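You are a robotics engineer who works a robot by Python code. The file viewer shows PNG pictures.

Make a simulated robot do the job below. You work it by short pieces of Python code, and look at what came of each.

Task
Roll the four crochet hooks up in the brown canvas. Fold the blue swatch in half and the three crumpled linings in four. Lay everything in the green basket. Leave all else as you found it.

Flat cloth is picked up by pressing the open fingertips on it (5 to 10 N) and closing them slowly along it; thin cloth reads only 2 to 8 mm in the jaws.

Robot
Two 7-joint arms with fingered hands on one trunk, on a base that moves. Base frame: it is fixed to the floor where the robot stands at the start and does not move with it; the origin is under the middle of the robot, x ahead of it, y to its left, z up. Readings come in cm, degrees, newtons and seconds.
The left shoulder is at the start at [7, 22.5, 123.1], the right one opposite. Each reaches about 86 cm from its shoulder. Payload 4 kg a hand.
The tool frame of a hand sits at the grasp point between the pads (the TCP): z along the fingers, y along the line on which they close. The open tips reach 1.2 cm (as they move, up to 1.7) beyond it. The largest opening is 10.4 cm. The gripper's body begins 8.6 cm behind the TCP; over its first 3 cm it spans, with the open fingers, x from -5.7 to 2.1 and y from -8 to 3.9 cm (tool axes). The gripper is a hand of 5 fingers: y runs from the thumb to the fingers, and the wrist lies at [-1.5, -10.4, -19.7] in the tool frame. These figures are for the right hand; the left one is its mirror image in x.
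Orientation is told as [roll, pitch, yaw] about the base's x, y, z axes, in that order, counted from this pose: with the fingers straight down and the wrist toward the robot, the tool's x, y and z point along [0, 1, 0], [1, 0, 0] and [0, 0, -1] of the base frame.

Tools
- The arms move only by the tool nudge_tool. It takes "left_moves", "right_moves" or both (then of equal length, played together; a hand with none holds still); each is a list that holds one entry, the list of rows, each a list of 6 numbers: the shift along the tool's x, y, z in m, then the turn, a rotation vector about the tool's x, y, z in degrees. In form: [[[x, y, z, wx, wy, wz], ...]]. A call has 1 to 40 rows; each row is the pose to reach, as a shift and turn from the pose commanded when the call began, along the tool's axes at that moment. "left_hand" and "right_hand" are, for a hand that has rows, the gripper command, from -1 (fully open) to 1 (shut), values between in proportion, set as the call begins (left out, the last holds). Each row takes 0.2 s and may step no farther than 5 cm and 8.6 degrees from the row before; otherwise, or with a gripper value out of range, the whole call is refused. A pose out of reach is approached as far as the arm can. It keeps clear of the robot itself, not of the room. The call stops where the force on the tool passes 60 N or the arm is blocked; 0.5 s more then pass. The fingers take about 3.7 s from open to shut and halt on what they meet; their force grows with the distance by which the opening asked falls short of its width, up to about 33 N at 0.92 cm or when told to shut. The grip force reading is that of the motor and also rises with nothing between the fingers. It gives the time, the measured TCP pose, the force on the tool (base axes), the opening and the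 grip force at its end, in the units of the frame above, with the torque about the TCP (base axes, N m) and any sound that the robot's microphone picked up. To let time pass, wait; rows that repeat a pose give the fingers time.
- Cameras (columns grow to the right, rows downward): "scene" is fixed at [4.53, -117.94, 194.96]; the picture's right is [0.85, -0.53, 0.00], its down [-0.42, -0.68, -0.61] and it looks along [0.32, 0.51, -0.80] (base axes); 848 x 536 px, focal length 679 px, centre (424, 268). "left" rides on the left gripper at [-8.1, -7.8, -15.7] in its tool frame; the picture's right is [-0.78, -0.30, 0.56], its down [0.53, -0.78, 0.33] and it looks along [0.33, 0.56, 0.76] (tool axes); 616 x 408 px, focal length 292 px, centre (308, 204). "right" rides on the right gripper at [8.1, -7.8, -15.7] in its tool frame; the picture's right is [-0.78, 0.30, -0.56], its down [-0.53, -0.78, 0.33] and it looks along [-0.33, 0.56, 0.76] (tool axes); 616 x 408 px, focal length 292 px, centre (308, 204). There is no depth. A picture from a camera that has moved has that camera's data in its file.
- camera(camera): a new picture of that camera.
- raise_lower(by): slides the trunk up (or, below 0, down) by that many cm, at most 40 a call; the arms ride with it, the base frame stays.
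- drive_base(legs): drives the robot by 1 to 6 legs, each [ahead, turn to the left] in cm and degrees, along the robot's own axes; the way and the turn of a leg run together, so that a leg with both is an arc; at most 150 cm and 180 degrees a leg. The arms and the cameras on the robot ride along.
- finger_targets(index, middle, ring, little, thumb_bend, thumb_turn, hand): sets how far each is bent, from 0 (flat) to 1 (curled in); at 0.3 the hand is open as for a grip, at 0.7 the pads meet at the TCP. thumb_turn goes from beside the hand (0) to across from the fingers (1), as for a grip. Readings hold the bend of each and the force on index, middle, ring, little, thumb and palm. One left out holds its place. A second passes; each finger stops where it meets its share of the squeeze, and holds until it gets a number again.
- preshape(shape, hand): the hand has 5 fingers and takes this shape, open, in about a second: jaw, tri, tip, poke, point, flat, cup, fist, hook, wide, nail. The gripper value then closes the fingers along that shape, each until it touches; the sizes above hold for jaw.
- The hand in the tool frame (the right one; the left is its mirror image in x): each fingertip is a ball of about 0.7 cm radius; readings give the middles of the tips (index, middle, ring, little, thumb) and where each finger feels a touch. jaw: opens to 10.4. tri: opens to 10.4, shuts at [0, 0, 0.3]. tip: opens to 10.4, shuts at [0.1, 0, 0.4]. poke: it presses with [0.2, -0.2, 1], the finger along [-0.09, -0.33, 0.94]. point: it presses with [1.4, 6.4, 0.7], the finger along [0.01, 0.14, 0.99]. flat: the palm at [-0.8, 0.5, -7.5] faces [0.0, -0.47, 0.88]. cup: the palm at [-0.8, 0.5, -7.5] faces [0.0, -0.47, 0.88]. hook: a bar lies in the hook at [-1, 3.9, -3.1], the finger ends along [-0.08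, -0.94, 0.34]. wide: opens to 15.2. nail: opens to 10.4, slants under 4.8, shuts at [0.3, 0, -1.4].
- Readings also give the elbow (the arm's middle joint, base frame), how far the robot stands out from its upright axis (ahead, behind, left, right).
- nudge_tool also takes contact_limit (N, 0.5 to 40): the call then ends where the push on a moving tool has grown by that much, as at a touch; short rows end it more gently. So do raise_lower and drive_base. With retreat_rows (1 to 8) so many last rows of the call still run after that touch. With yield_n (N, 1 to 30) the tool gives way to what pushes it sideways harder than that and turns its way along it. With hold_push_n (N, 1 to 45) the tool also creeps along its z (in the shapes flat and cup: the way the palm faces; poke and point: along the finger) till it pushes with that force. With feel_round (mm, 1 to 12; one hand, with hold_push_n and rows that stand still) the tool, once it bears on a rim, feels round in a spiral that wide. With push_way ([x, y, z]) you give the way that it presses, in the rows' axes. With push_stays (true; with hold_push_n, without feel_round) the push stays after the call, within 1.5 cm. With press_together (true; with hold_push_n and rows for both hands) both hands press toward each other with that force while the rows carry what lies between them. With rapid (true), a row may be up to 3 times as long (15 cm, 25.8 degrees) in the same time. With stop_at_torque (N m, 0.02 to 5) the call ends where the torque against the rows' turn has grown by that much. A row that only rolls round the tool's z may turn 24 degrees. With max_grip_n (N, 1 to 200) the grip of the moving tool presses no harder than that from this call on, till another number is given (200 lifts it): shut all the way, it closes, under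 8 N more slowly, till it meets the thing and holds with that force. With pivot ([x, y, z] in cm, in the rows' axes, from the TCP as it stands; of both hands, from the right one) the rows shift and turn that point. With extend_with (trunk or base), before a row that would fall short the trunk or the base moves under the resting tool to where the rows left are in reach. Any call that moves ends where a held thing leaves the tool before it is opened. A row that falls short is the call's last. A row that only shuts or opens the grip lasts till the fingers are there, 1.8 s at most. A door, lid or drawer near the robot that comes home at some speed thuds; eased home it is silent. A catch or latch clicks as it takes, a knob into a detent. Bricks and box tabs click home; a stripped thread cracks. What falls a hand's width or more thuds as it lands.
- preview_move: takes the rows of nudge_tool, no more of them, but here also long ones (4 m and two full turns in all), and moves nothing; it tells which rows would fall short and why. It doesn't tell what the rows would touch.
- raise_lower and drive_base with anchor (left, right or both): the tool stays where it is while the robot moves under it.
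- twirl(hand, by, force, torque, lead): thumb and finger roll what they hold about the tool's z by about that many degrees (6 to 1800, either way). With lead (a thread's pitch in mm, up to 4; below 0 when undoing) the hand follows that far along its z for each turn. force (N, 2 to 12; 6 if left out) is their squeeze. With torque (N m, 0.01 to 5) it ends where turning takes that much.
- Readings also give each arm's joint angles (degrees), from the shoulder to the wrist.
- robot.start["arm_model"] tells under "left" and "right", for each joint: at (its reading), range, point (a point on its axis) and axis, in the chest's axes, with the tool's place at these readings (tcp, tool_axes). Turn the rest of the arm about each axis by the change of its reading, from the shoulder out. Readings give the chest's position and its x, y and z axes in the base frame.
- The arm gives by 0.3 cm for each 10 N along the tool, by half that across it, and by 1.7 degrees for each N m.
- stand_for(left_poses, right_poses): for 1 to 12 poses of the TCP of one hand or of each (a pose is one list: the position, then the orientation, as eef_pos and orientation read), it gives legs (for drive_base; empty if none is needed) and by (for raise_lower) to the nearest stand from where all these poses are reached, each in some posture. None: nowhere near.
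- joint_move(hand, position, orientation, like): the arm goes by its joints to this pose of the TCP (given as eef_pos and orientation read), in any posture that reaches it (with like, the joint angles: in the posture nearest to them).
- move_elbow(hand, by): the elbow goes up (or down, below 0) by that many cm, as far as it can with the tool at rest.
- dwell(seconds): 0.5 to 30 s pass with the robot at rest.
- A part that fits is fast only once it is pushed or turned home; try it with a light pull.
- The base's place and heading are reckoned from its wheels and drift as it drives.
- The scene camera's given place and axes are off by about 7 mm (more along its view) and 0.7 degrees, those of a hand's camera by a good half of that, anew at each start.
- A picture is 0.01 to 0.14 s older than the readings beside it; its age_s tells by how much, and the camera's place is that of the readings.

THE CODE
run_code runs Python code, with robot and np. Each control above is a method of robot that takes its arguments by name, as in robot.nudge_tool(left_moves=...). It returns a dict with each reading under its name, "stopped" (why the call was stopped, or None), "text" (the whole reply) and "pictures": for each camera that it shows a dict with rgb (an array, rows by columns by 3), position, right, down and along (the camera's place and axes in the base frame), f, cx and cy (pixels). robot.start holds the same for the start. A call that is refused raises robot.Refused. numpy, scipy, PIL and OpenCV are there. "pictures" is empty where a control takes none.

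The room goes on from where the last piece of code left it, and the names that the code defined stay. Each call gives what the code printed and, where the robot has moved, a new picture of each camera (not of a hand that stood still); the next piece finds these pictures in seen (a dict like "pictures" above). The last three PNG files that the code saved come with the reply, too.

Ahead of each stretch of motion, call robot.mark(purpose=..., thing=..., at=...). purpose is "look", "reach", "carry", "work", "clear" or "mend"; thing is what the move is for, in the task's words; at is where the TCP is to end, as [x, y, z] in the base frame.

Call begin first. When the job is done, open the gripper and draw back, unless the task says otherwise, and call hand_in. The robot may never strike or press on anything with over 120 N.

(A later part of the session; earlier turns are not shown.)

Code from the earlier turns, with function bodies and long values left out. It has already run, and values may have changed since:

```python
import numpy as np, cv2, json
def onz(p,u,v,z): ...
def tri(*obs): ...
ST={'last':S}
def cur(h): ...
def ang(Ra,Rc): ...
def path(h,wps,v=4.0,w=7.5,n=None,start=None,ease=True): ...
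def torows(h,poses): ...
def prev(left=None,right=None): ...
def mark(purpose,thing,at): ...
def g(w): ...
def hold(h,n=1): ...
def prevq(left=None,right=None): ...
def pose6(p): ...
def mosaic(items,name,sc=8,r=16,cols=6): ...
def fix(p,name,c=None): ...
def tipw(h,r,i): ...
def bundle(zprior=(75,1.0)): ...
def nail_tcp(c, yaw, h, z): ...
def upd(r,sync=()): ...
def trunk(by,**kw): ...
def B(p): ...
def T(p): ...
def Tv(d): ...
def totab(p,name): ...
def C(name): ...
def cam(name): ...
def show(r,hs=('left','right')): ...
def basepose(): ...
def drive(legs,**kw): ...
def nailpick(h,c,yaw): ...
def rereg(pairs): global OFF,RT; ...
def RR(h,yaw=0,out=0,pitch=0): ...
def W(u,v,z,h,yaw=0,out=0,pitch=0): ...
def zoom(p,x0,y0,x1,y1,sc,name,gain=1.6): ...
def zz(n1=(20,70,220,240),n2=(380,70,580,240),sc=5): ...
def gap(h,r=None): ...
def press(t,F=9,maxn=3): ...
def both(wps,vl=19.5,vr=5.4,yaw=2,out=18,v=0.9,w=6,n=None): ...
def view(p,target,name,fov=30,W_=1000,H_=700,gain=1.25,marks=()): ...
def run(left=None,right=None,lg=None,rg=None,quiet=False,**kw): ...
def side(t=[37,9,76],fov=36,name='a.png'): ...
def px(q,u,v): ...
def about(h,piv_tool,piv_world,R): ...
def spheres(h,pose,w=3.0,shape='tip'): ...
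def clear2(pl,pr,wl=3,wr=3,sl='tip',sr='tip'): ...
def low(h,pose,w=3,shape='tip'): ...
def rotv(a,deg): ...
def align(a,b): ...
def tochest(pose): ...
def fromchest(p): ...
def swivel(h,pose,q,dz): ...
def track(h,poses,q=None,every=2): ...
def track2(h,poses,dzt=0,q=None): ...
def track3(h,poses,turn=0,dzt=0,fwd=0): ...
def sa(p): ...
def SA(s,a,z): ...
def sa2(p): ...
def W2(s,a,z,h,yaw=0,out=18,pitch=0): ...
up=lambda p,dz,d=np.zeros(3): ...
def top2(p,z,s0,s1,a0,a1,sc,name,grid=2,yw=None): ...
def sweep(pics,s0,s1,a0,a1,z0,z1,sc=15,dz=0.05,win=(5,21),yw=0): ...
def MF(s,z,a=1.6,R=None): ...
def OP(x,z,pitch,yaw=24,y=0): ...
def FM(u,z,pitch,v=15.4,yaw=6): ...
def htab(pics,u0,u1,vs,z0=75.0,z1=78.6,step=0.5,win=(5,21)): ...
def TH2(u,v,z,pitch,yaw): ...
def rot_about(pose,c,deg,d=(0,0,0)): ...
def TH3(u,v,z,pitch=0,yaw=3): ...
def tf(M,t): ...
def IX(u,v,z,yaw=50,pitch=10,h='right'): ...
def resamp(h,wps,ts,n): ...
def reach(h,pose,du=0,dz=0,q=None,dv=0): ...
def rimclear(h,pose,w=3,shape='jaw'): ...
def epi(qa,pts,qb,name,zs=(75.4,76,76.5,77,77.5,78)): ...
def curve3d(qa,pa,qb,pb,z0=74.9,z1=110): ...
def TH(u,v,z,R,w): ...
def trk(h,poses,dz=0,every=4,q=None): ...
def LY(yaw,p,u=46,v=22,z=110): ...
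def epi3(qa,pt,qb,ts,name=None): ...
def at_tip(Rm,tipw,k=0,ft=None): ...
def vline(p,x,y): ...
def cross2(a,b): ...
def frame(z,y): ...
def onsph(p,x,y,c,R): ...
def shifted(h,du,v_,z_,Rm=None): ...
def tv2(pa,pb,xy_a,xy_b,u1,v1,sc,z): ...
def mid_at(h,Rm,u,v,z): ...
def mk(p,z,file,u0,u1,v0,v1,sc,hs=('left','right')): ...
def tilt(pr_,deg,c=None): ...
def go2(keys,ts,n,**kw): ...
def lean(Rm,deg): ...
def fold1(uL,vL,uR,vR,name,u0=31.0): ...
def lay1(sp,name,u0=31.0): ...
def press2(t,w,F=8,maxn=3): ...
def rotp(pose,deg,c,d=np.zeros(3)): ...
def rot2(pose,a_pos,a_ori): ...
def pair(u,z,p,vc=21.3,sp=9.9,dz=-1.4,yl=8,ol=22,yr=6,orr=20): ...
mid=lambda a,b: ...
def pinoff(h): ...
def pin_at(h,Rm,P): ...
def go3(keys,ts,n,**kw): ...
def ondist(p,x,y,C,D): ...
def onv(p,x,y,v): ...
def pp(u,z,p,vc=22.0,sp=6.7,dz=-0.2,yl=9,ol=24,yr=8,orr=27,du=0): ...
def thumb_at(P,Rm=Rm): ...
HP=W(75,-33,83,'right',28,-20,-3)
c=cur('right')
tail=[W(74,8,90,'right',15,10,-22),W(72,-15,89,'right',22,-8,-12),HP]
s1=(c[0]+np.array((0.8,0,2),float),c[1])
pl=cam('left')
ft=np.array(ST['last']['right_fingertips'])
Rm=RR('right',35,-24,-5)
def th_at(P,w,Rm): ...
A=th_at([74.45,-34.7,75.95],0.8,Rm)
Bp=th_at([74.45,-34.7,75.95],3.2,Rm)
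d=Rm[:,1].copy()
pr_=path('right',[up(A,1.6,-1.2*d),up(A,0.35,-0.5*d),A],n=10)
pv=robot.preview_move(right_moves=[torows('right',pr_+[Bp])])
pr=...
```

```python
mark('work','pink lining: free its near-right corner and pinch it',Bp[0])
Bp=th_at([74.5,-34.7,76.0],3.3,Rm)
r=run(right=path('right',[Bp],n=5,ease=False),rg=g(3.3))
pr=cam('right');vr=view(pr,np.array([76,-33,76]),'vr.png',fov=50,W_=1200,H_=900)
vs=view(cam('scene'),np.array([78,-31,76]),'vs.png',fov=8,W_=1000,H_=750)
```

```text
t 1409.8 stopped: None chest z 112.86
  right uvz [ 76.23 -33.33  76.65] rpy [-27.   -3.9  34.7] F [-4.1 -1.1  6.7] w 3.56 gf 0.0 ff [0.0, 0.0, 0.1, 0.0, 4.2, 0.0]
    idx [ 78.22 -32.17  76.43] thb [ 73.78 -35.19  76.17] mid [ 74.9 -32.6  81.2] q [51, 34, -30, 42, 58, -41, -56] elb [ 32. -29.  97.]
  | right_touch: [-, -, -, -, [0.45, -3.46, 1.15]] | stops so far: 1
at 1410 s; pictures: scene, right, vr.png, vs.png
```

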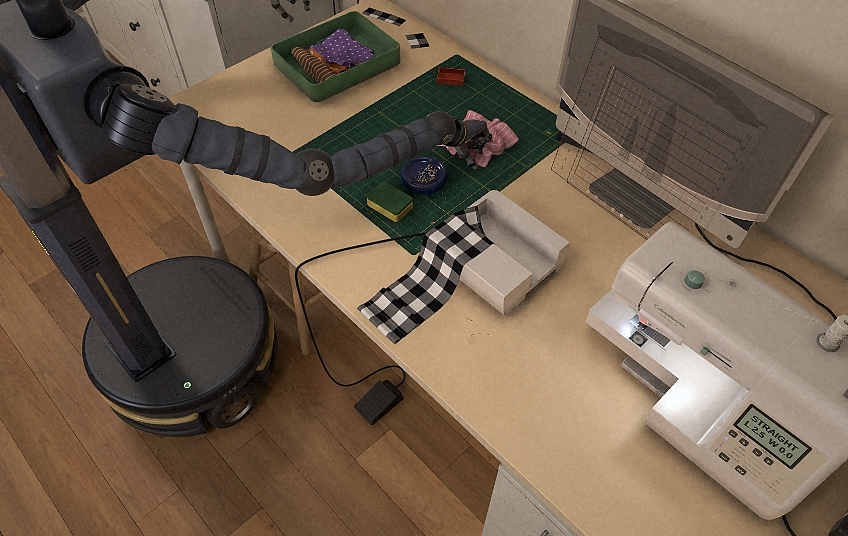

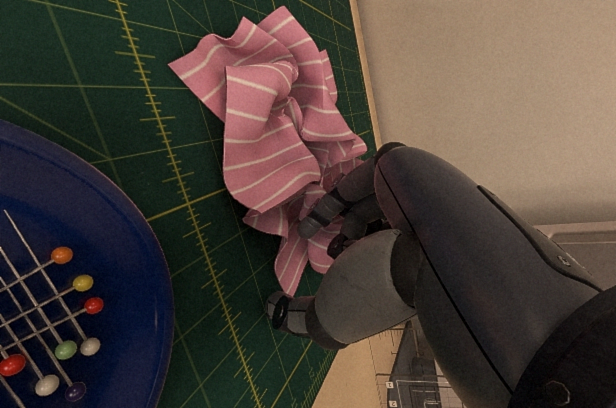

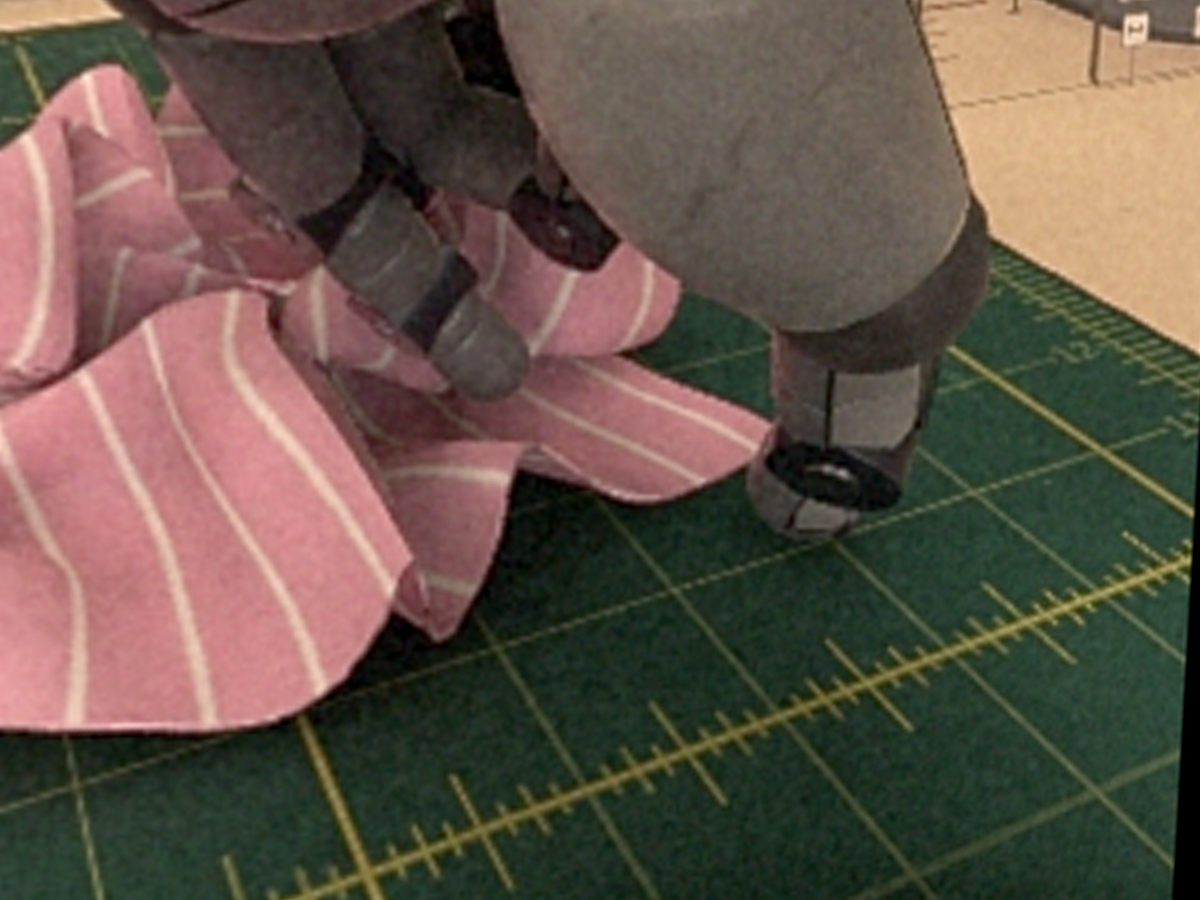

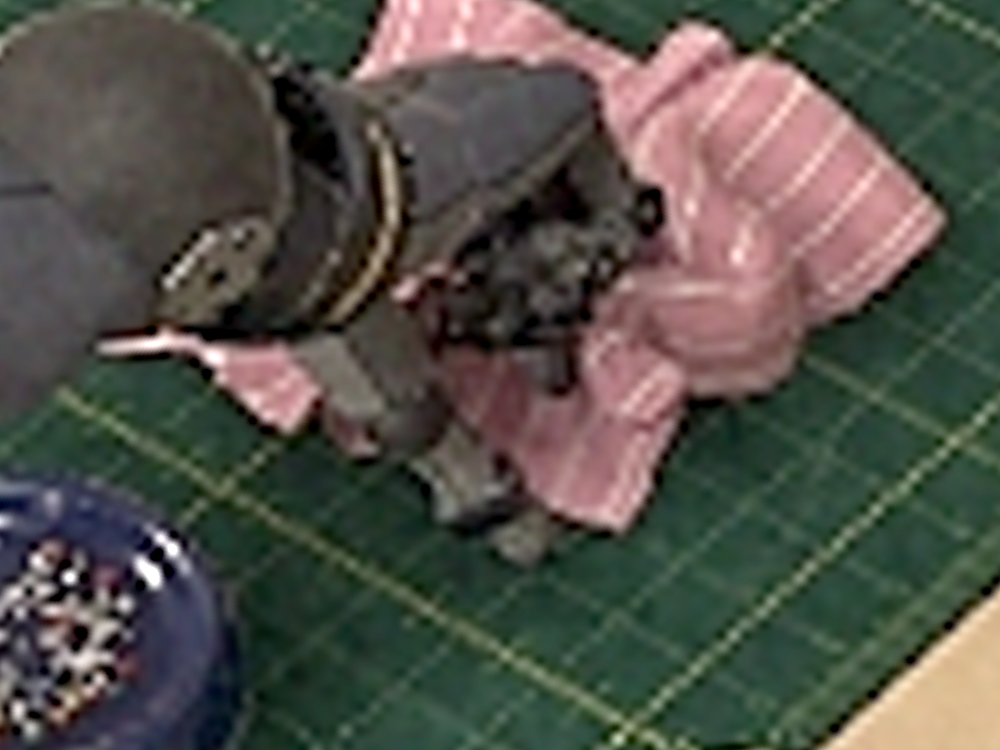

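```python
print(onz(vs,622,532,75.5),onz(vs,622,532,75.9))
print(onz(vr,770,425,75.5),onz(vr,640,502,75.5),onz(vr,620,358,75.5))
print(tri((vs,685,385),(vr,680,295)))
mk(pr,75.5,'t.png',70,84,-40,-26,60,hs=('right',))
mk(cam('scene'),75.5,'t2.png',70,84,-40,-26,60,hs=('right',))
```

```text
[ 76.21192986 -36.52134597  75.5       ] [ 75.89679962 -36.78934124  75.9       ]
[ 76.22399453 -35.96671916  75.5       ] [ 75.2502041  -33.28109298  75.5       ] [ 79.02885063 -34.72803344  75.5       ]
(array([ 79.39, -35.65,  76.83]), [0.55, 0.55])
at 1410 s; pictures: t.png, t2.png
```

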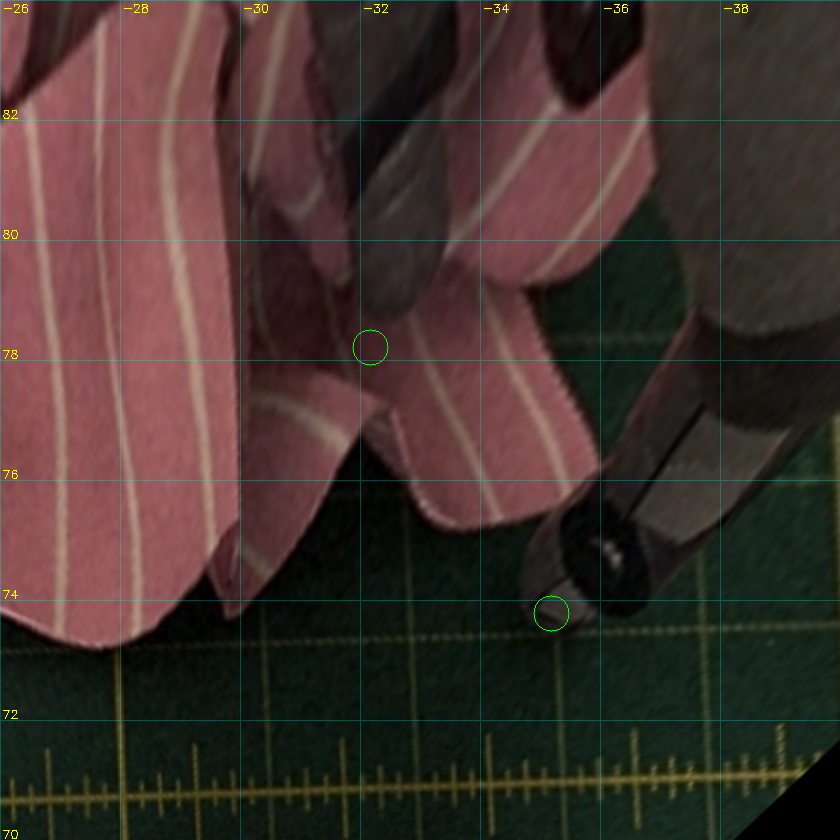

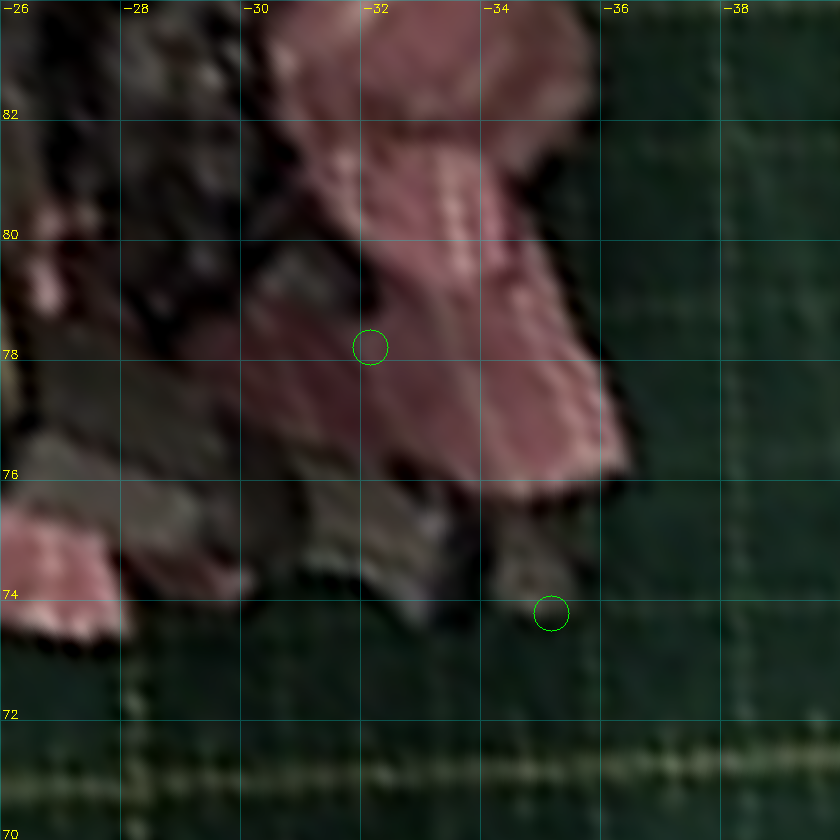

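```python
Rm=RR('right',36,-26,-5)
A=th_at([76.9,-34.3,75.9],0.8,Rm)
c=cur('right')
pr_=[up(c,0.45),up(c,0.75)]+path('right',[up(A,0.8),A],n=7,start=up(c,0.75))
Bp=th_at([76.9,-34.3,75.9],3.2,Rm)
trk('right',pr_+[Bp],every=3)
pv=robot.preview_move(right_moves=[torows('right',pr_+[Bp])]);print(pv['text'].split('\n')[0][:200])
```

```text
0 [ 52  34 -29  42  58 -41 -57] err 0.0 elb(chest) [ 30. -40. -16.] wr [ 60. -46. -19.]
3 [ 53  34 -30  40  59 -41 -59] err 0.0 elb(chest) [ 30. -40. -15.] wr [ 61. -46. -18.]
6 [ 55  32 -29  35  60 -39 -64] err 0.0 elb(chest) [ 31. -39. -15.] wr [ 61. -46. -19.]
9 [ 58  29 -29  29  61 -37 -67] err 0.0 elb(chest) [ 33. -38. -14.] wr [ 62. -46. -19.]
every row is in reach
at 1410 s; pictures: scene
```

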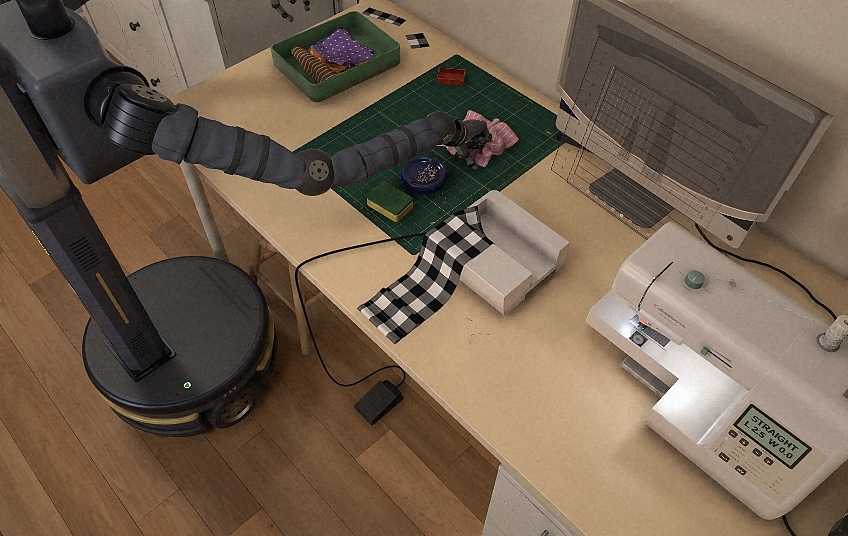

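```python
r=run(right=pr_,rg=g(0.9))
pr=cam('right');view(pr,np.array([77,-33,76]),'vr0.png',fov=45,W_=1000,H_=750)
if r['right_finger forces'][4]>1.5:
    r=run(right=hold('right',4),rg=g(3.1))
    pr=cam('right');vr=view(pr,np.array([77,-33,76]),'vr.png',fov=45,W_=1000,H_=750)
    vs=view(cam('scene'),np.array([78,-31,76]),'vs.png',fov=8,W_=1000,H_=750)
```

```text
t 1412.0 stopped: None chest z 112.86
  right uvz [ 77.72 -33.5   76.45] rpy [-29.   -4.2  35.7] F [-2.6  0.1  6.8] w 1.08 gf 0.2 ff [0.1, 0.0, 0.0, 0.0, 3.0, 0.0]
    idx [ 78.65 -32.9   76.13] thb [ 76.82 -34.41  76.08] mid [ 76.3 -32.7  80.9] q [54, 32, -29, 35, 60, -38, -63] elb [ 33. -27.  98.]
  | right_touch: [-, -, -, -, [0.08, -1.57, 1.12]] | stops so far: 1
t 1413.8 stopped: None chest z 112.86
  right uvz [ 77.79 -33.47  76.62] rpy [-29.1  -4.2  35.8] F [-1.2  0.6  8.6] w 3.26 gf 0.1 ff [0.0, 0.1, 0.0, 0.0, 5.6, 0.0]
    idx [ 79.71 -32.27  76.45] thb [ 75.8  -35.    76.21] mid [ 76.4 -32.7  81.1] q [55, 32, -29, 35, 59, -38, -63] elb [ 33. -27.  98.]
  | right_touch: [-, -, -, -, [0.32, -2.93, 1.17]] | stops so far: 1
at 1414 s; pictures: scene, right, vr0.png, vr.png, vs.png
```

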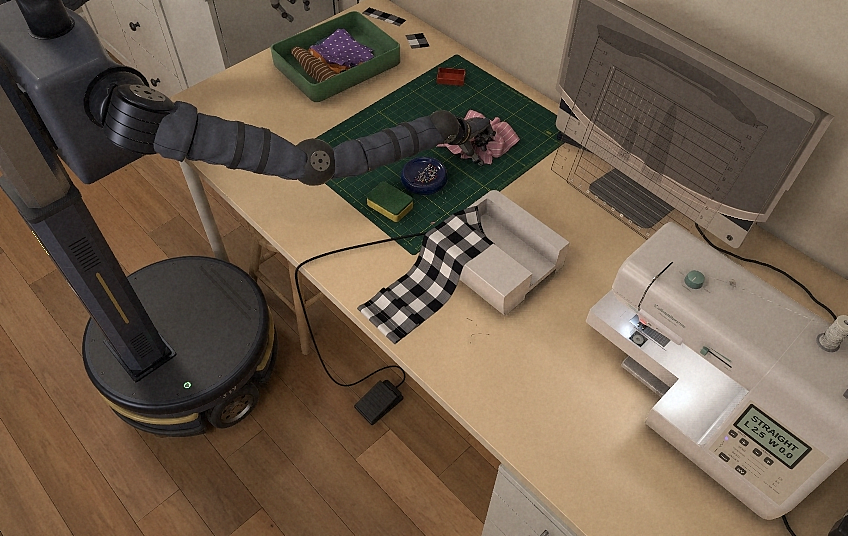

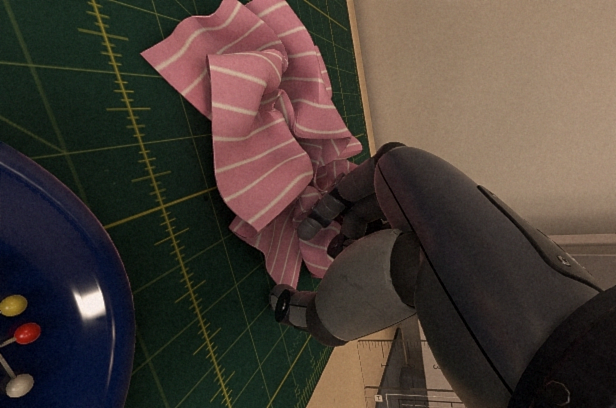

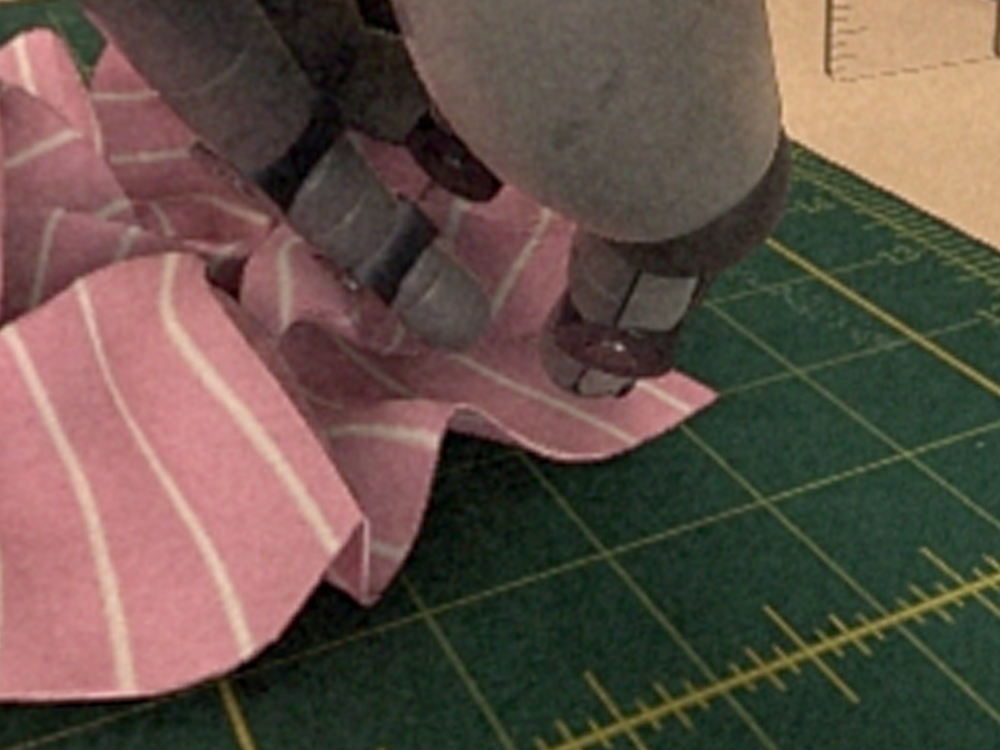

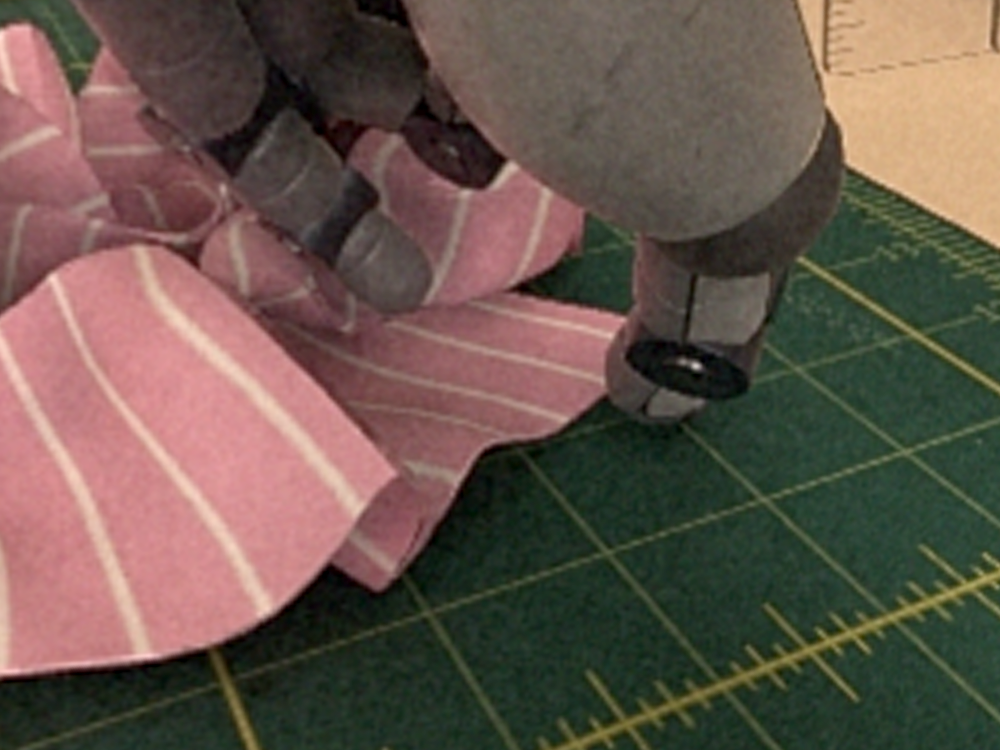

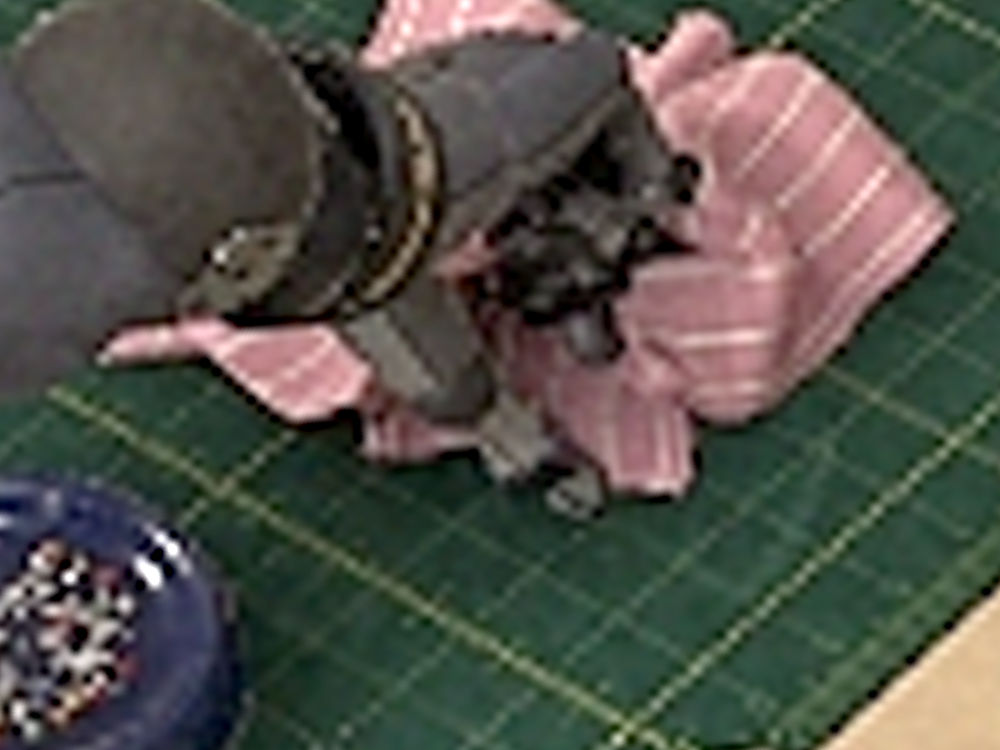

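```python
print(onz(vs,686,497,75.5))
mk(pr,75.5,'t.png',70,84,-40,-26,60,hs=('right',))
mk(cam('scene'),75.5,'t2.png',70,84,-40,-26,60,hs=('right',))
```

```text
[ 78.15704946 -36.87665182  75.5       ]
at 1414 s; pictures: t.png, t2.png
```

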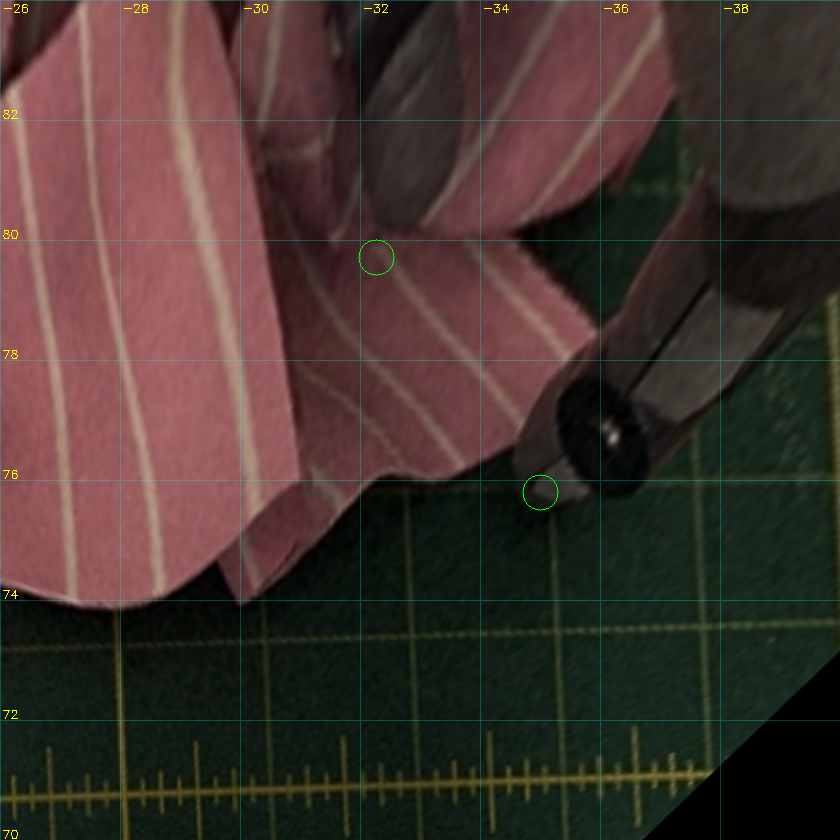

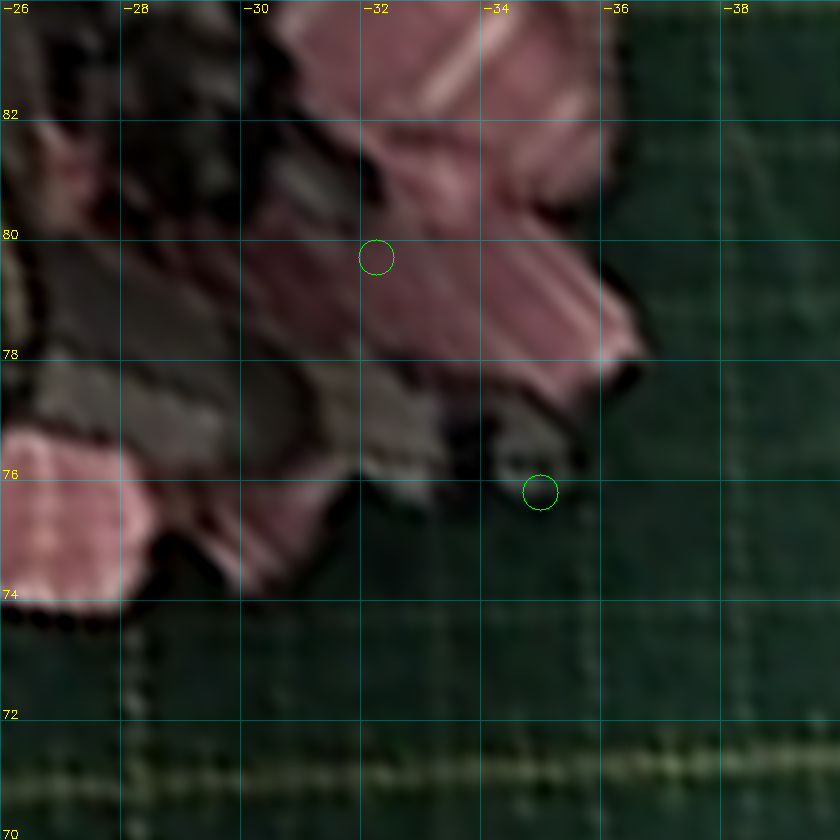

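```python
mk(pr,75.5,'t.png',68,84,-30,-14,55,hs=('right',))
vr=view(pr,np.array([75,-23,76]),'vr.png',fov=55,W_=1000,H_=750)
vs=view(cam('scene'),np.array([78,-25,76]),'vs.png',fov=10,W_=1000,H_=750)
```

```text
at 1414 s; pictures: t.png, vr.png, vs.png
```

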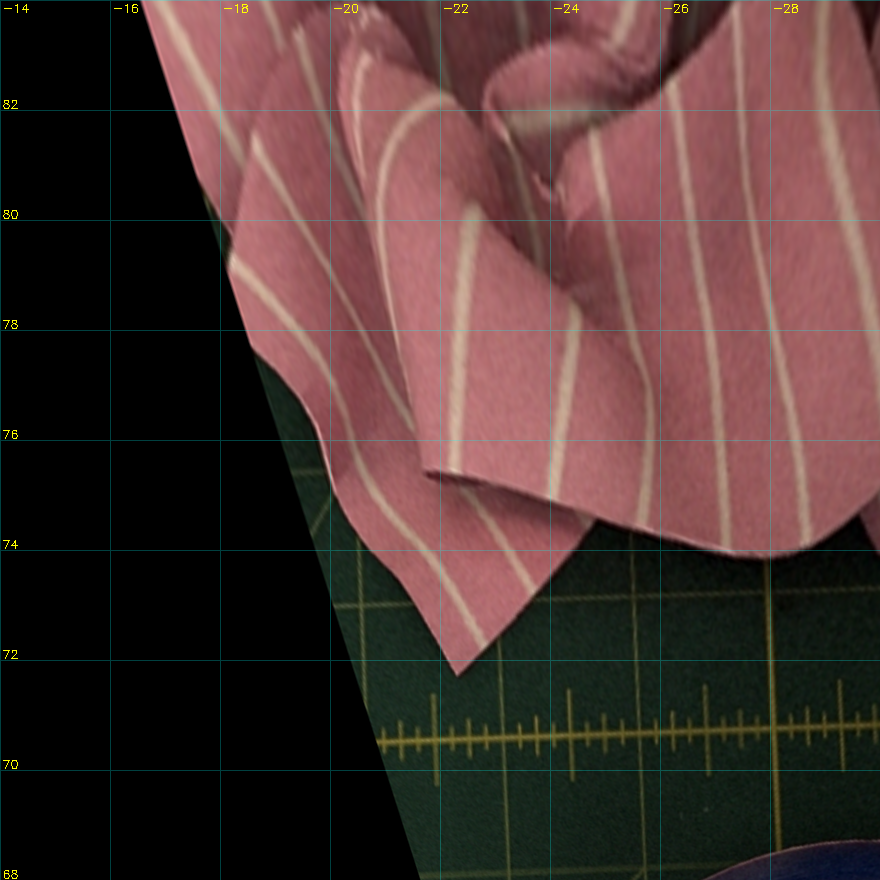

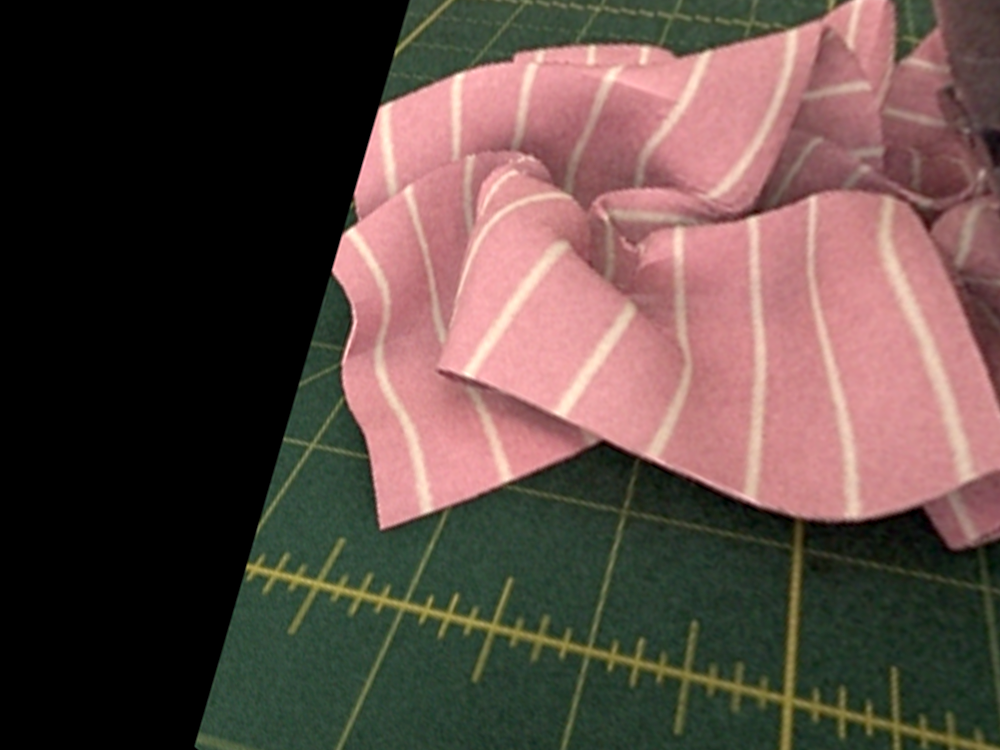

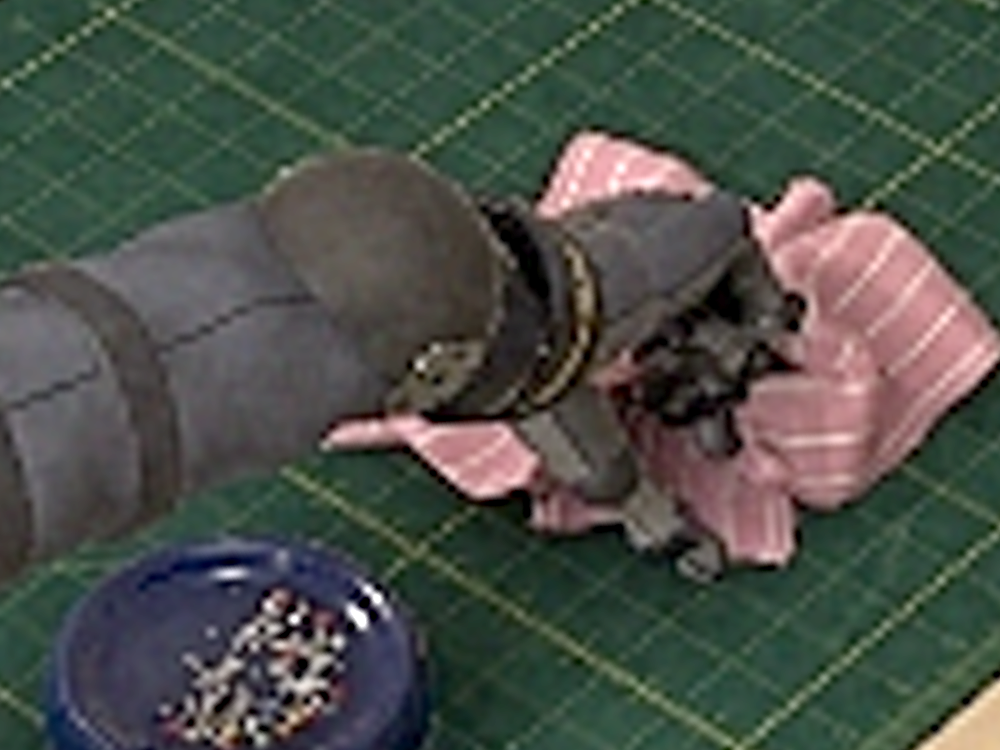

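```python
Rm=RR('right',42,-18,1)
P=mid_at('right',Rm,77.2,-26.4,76.6)
c=cur('right')
pr_=path('right',[up(c,3.5),up(P,4.2),up(P,0.6)],n=12)
q=trk('right',pr_,every=4)
wp=[up(P,0.8),W(75.5,-15,77.6,'right',25,-8,0),W(64,-6,77.6,'right',25,0,0),W(51,1,77.4,'right',15,5,0),W(44,11,77.2,'right',-8,8,0),W(44,26,77.2,'right',-35,10,0)]
pd=path('right',wp,start=P,n=32);trk('right',pd,q=q,every=4)
print(min(rimclear('right',p,0,'tip') for p in pd))
print([clear2(cur('left'),b,3.6,0)[0] for b in pd[-8:]])
```

```text
0 [ 55  32 -29  35  60 -39 -64] err 0.0 elb(chest) [ 31. -39. -15.] wr [ 61. -46. -19.]
4 [ 58  32 -31  38  59 -48 -59] err 0.0 elb(chest) [ 32. -39. -14.] wr [ 62. -45. -14.]
8 [ 63  28 -32  33  60 -56 -60] err 0.0 elb(chest) [ 34. -37. -12.] wr [ 65. -42. -13.]
11 [ 63  25 -31  27  62 -52 -65] err 0.0 elb(chest) [ 35. -36. -12.] wr [ 65. -42. -16.]
0 [ 63  25 -31  27  62 -52 -65] err 0.0 elb(chest) [ 35. -36. -12.] wr [ 65. -42. -16.]
4 [ 57  25 -35  44  51 -54 -31] err 0.0 elb(chest) [ 33. -35. -15.] wr [ 64. -35. -16.]
8 [ 49  26 -36  64  43 -61  -7] err 0.0 elb(chest) [ 31. -36. -19.] wr [ 61. -28. -16.]
12 [ 39  30 -36  87  40 -68   7] err 0.0 elb(chest) [ 27. -38. -22.] wr [ 54. -24. -16.]
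16 [ 28  31 -36 107  30 -75  26] err 0.0 elb(chest) [ 22. -38. -25.] wr [ 45. -20. -16.]
20 [ 20  24 -40 120  12 -86  45] err 0.0 elb(chest) [ 19. -35. -28.] wr [ 37. -13. -16.]
24 [ 17   8 -50 118 -11 -99  62] err 0.0 elb(chest) [ 18. -25. -31.] wr [ 32.  -2. -16.]
28 [  19  -11  -56  100  -28 -106   78] err 0.0 elb(chest) [ 19. -14. -30.] wr [ 32.  10. -16.]
31 [  22  -20  -58   87  -30 -108   89] err 0.0 elb(chest) [ 20. -10. -28.] wr [ 32.  16. -16.]
9.4
[16.3, 14.7, 13.5, 12.6, 12.0, 10.4, 9.5, 9.1]
at 1414 s; pictures: none, as the robot has not moved
```

```python
mark('reach','pink lining: middle of its near edge',P[0])
r=run(right=pr_,rg=g(4.0))
pr=cam('right');view(pr,np.array([77,-26,76]),'vr0.png',fov=55,W_=1000,H_=750)
r=run(right=[P]*3,rg=g(4.0),hold_push_n=7,push_way=list((P[1].T@np.array([0,0,-1.])).round(3)))
pr=cam('right');view(pr,np.array([77,-26,76]),'vr.png',fov=55,W_=1000,H_=750)
```

```text
t 1416.6 stopped: None chest z 112.86
  right uvz [ 77.29 -26.19  77.27] rpy [-17.4   0.3  41.6] F [0.5 0.6 3.5] w 4.07 gf 0.0 ff [0.0, 0.0, 0.1, 0.1, 0.0, 0.0]
    idx [ 79.41 -24.48  76.89] thb [ 75.18 -28.08  76.97] mid [ 76.7 -26.2  82. ] q [62, 26, -30, 29, 61, -52, -64] elb [ 36. -24. 100.]
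  | stops so far: 1
t 1417.7 stopped: None chest z 112.85
  right uvz [ 77.25 -26.27  76.67] rpy [-17.4   0.3  41.6] F [-0.3  0.6  3.9] w 4.09 gf 0.1 ff [0.0, 0.0, 0.1, 0.0, 0.0, 0.0]
    idx [ 79.38 -24.55  76.29] thb [ 75.14 -28.16  76.37] mid [ 76.7 -26.2  81.4] q [62, 26, -30, 28, 61, -51, -65] elb [ 36. -24. 100.]
  | stops so far: 1
at 1418 s; pictures: scene, right, vr0.png, vr.png
```

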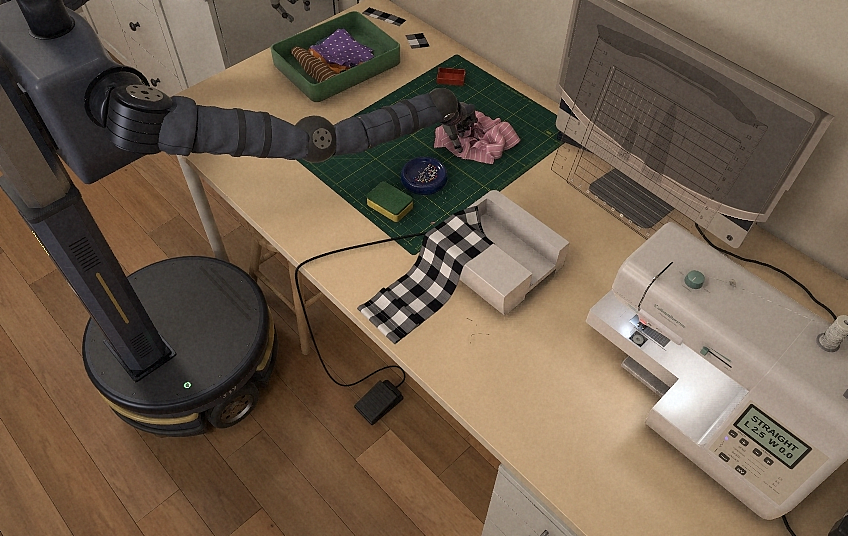

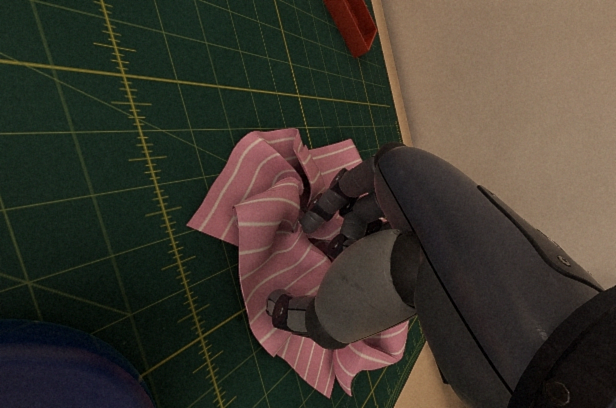

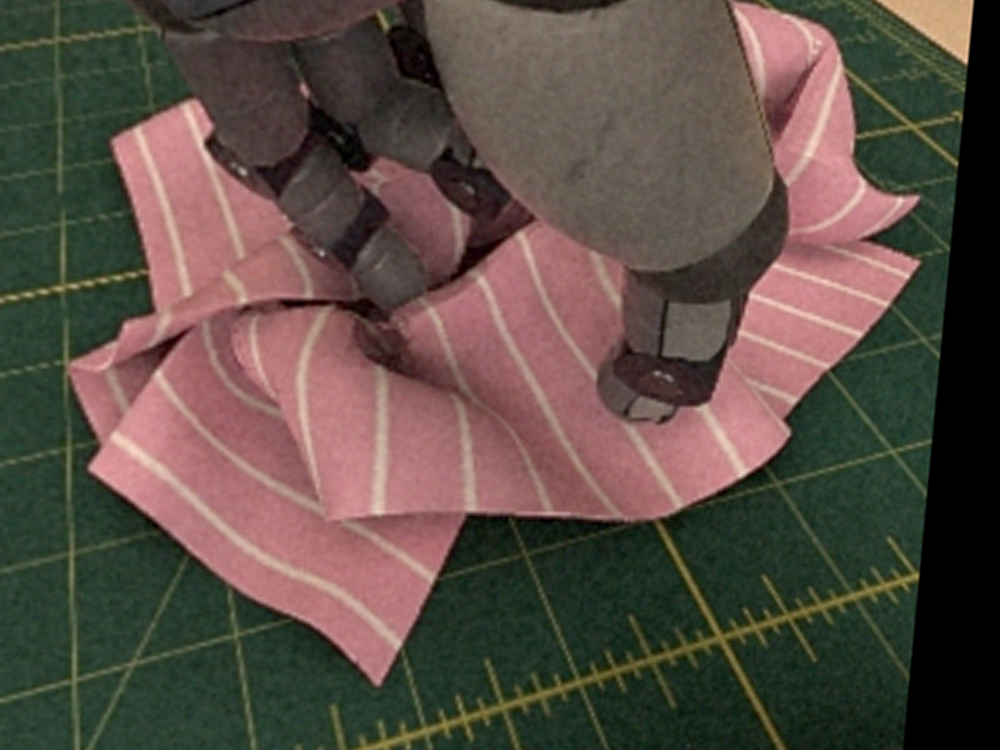

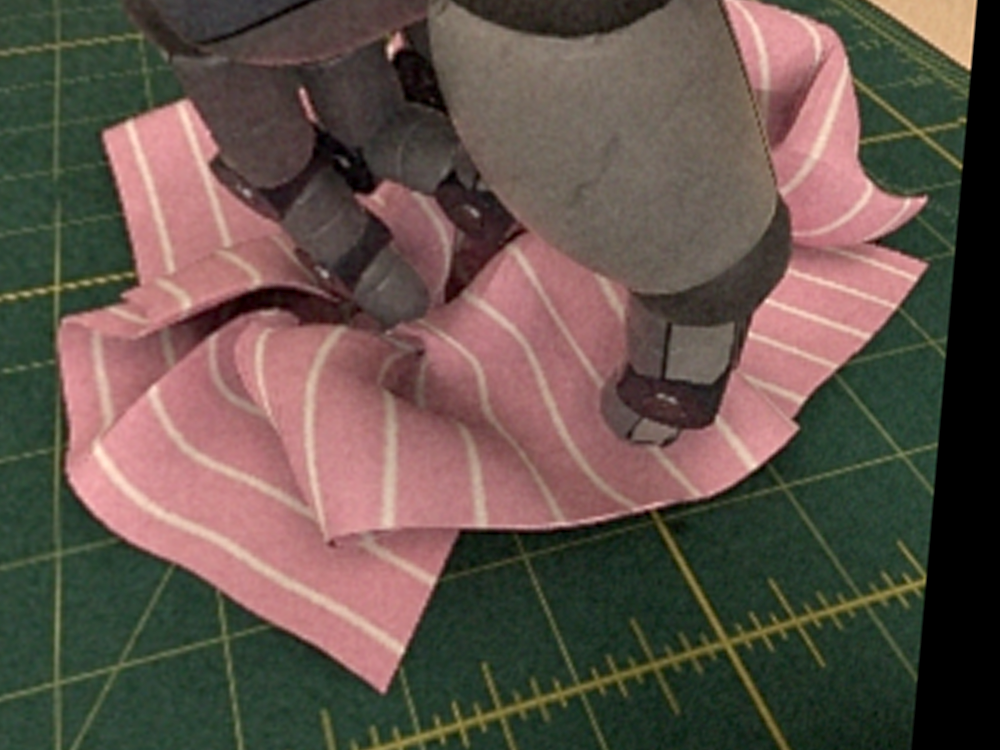

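```python
pw=list((P[1].T@np.array([0,0,-1.])).round(3))
mark('work','pink lining: pinch it',P[0])
r=run(right=[up(P,-0.25)]*4,rg=g(4.0),hold_push_n=9,push_way=pw)
if sum(r['right_finger forces'])<4: r=run(right=hold('right',3),rg=g(4.0),hold_push_n=10,push_way=pw)
r=run(right=hold('right',14),rg=1,hold_push_n=8,push_way=pw,max_grip_n=7.9)
pr=cam('right');view(pr,np.array([77,-26,76]),'vr.png',fov=55,W_=1000,H_=750)
```

```text
t 1418.9 stopped: None chest z 112.86
  right uvz [ 77.34 -26.18  76.62] rpy [-17.6  -0.1  41.6] F [-0.7  0.7  9.9] w 3.81 gf 0.0 ff [0.0, 0.0, 0.0, 0.0, 0.1, 0.0]
    idx [ 79.35 -24.53  76.24] thb [ 75.24 -28.07  76.3 ] mid [ 76.7 -26.2  81.3] q [62, 25, -30, 27, 61, -51, -66] elb [ 36. -24. 100.]
  | stops so far: 1
t 1419.8 stopped: None chest z 112.85
  right uvz [ 77.33 -26.19  76.6 ] rpy [-17.6  -0.2  41.6] F [-1.1  0.7  9.6] w 3.89 gf 0.1 ff [0.0, 0.0, 0.0, 0.0, 0.0, 0.1]
    idx [ 79.43 -24.51  76.27] thb [ 75.22 -28.08  76.28] mid [ 76.7 -26.2  81.3] q [62, 25, -30, 27, 61, -51, -66] elb [ 36. -24. 100.]
  | stops so far: 1
t 1424.8 stopped: None chest z 112.86
  right uvz [ 77.34 -26.14  76.59] rpy [-17.3   0.2  41.6] F [-0.1  0.3  8.4] w 0.18 gf 7.8 ff [0.0, 0.0, 0.1, 0.0, 0.0, 0.0]
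    idx [ 78.24 -25.32  76.13] thb [ 77.54 -26.12  76.38] mid [ 76.5 -25.5  82.4] q [62, 25, -30, 26, 61, -51, -66] elb [ 37. -24. 100.]
  | stops so far: 1
at 1425 s; pictures: scene, right, vr.png
```

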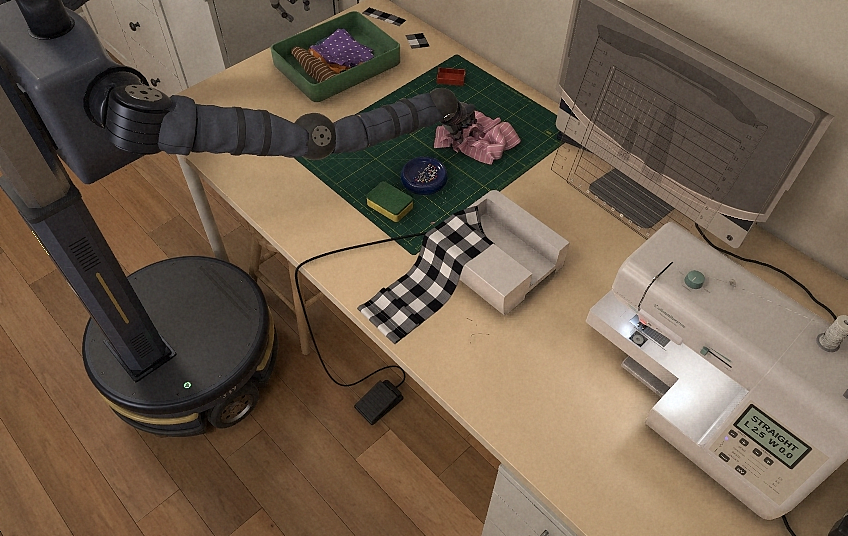

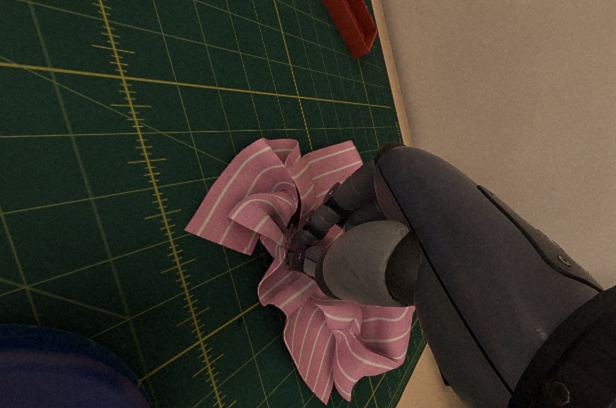

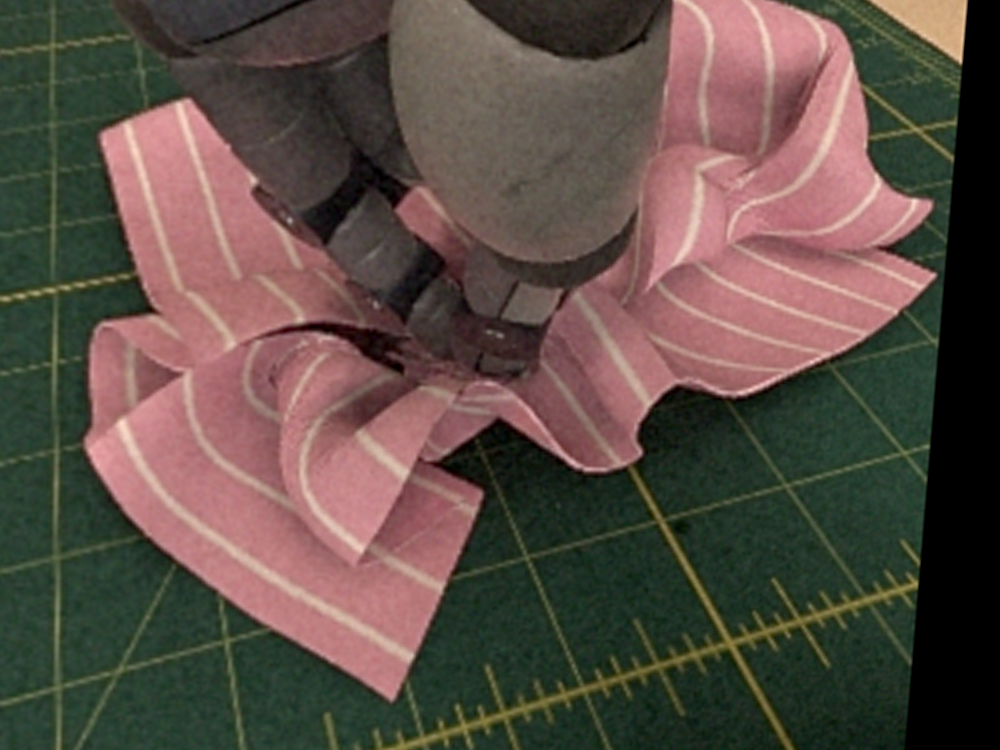

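```python
c=cur('right')
wp=[up(c,1.2),W(76,-15,77.8,'right',25,-8,0),W(65,-6,77.8,'right',25,0,0),W(54,-0.5,77.6,'right',18,4,0)]
mark('carry','pink lining: to the free table',(44,26,77.2))
pd=[c,up(c,0.6)]+path('right',wp,start=up(c,0.6),n=20)
r=run(right=pd,rg=1,max_grip_n=12)
pr=cam('right');ps=cam('scene')
vs=view(ps,np.array([60,-5,76]),'vs.png',fov=20,W_=1000,H_=750)
```

```text
t 1426.2 stopped: stopped in row 6 (right hand): the held thing left the tool; the commanded pose is now the measured one chest z 112.85
  right uvz [ 76.98 -22.96  77.64] rpy [-13.4   0.2  34.9] F [ 0.  -0.8  2.5] w 0.0 gf 11.6 ff [0.0, 0.0, 0.0, 0.0, 0.1, 0.1]
    idx [ 77.89 -22.33  77.18] thb [ 77.18 -22.95  77.43] mid [ 76.5 -22.5  83.6] q [59, 26, -32, 36, 55, -54, -46] elb [ 36. -24.  99.]
  | stops so far: 1 | stopped in row 6 (right hand): the held thing left the tool; the commanded pose is now the measured one
at 1426 s; pictures: scene, right, vs.png
```

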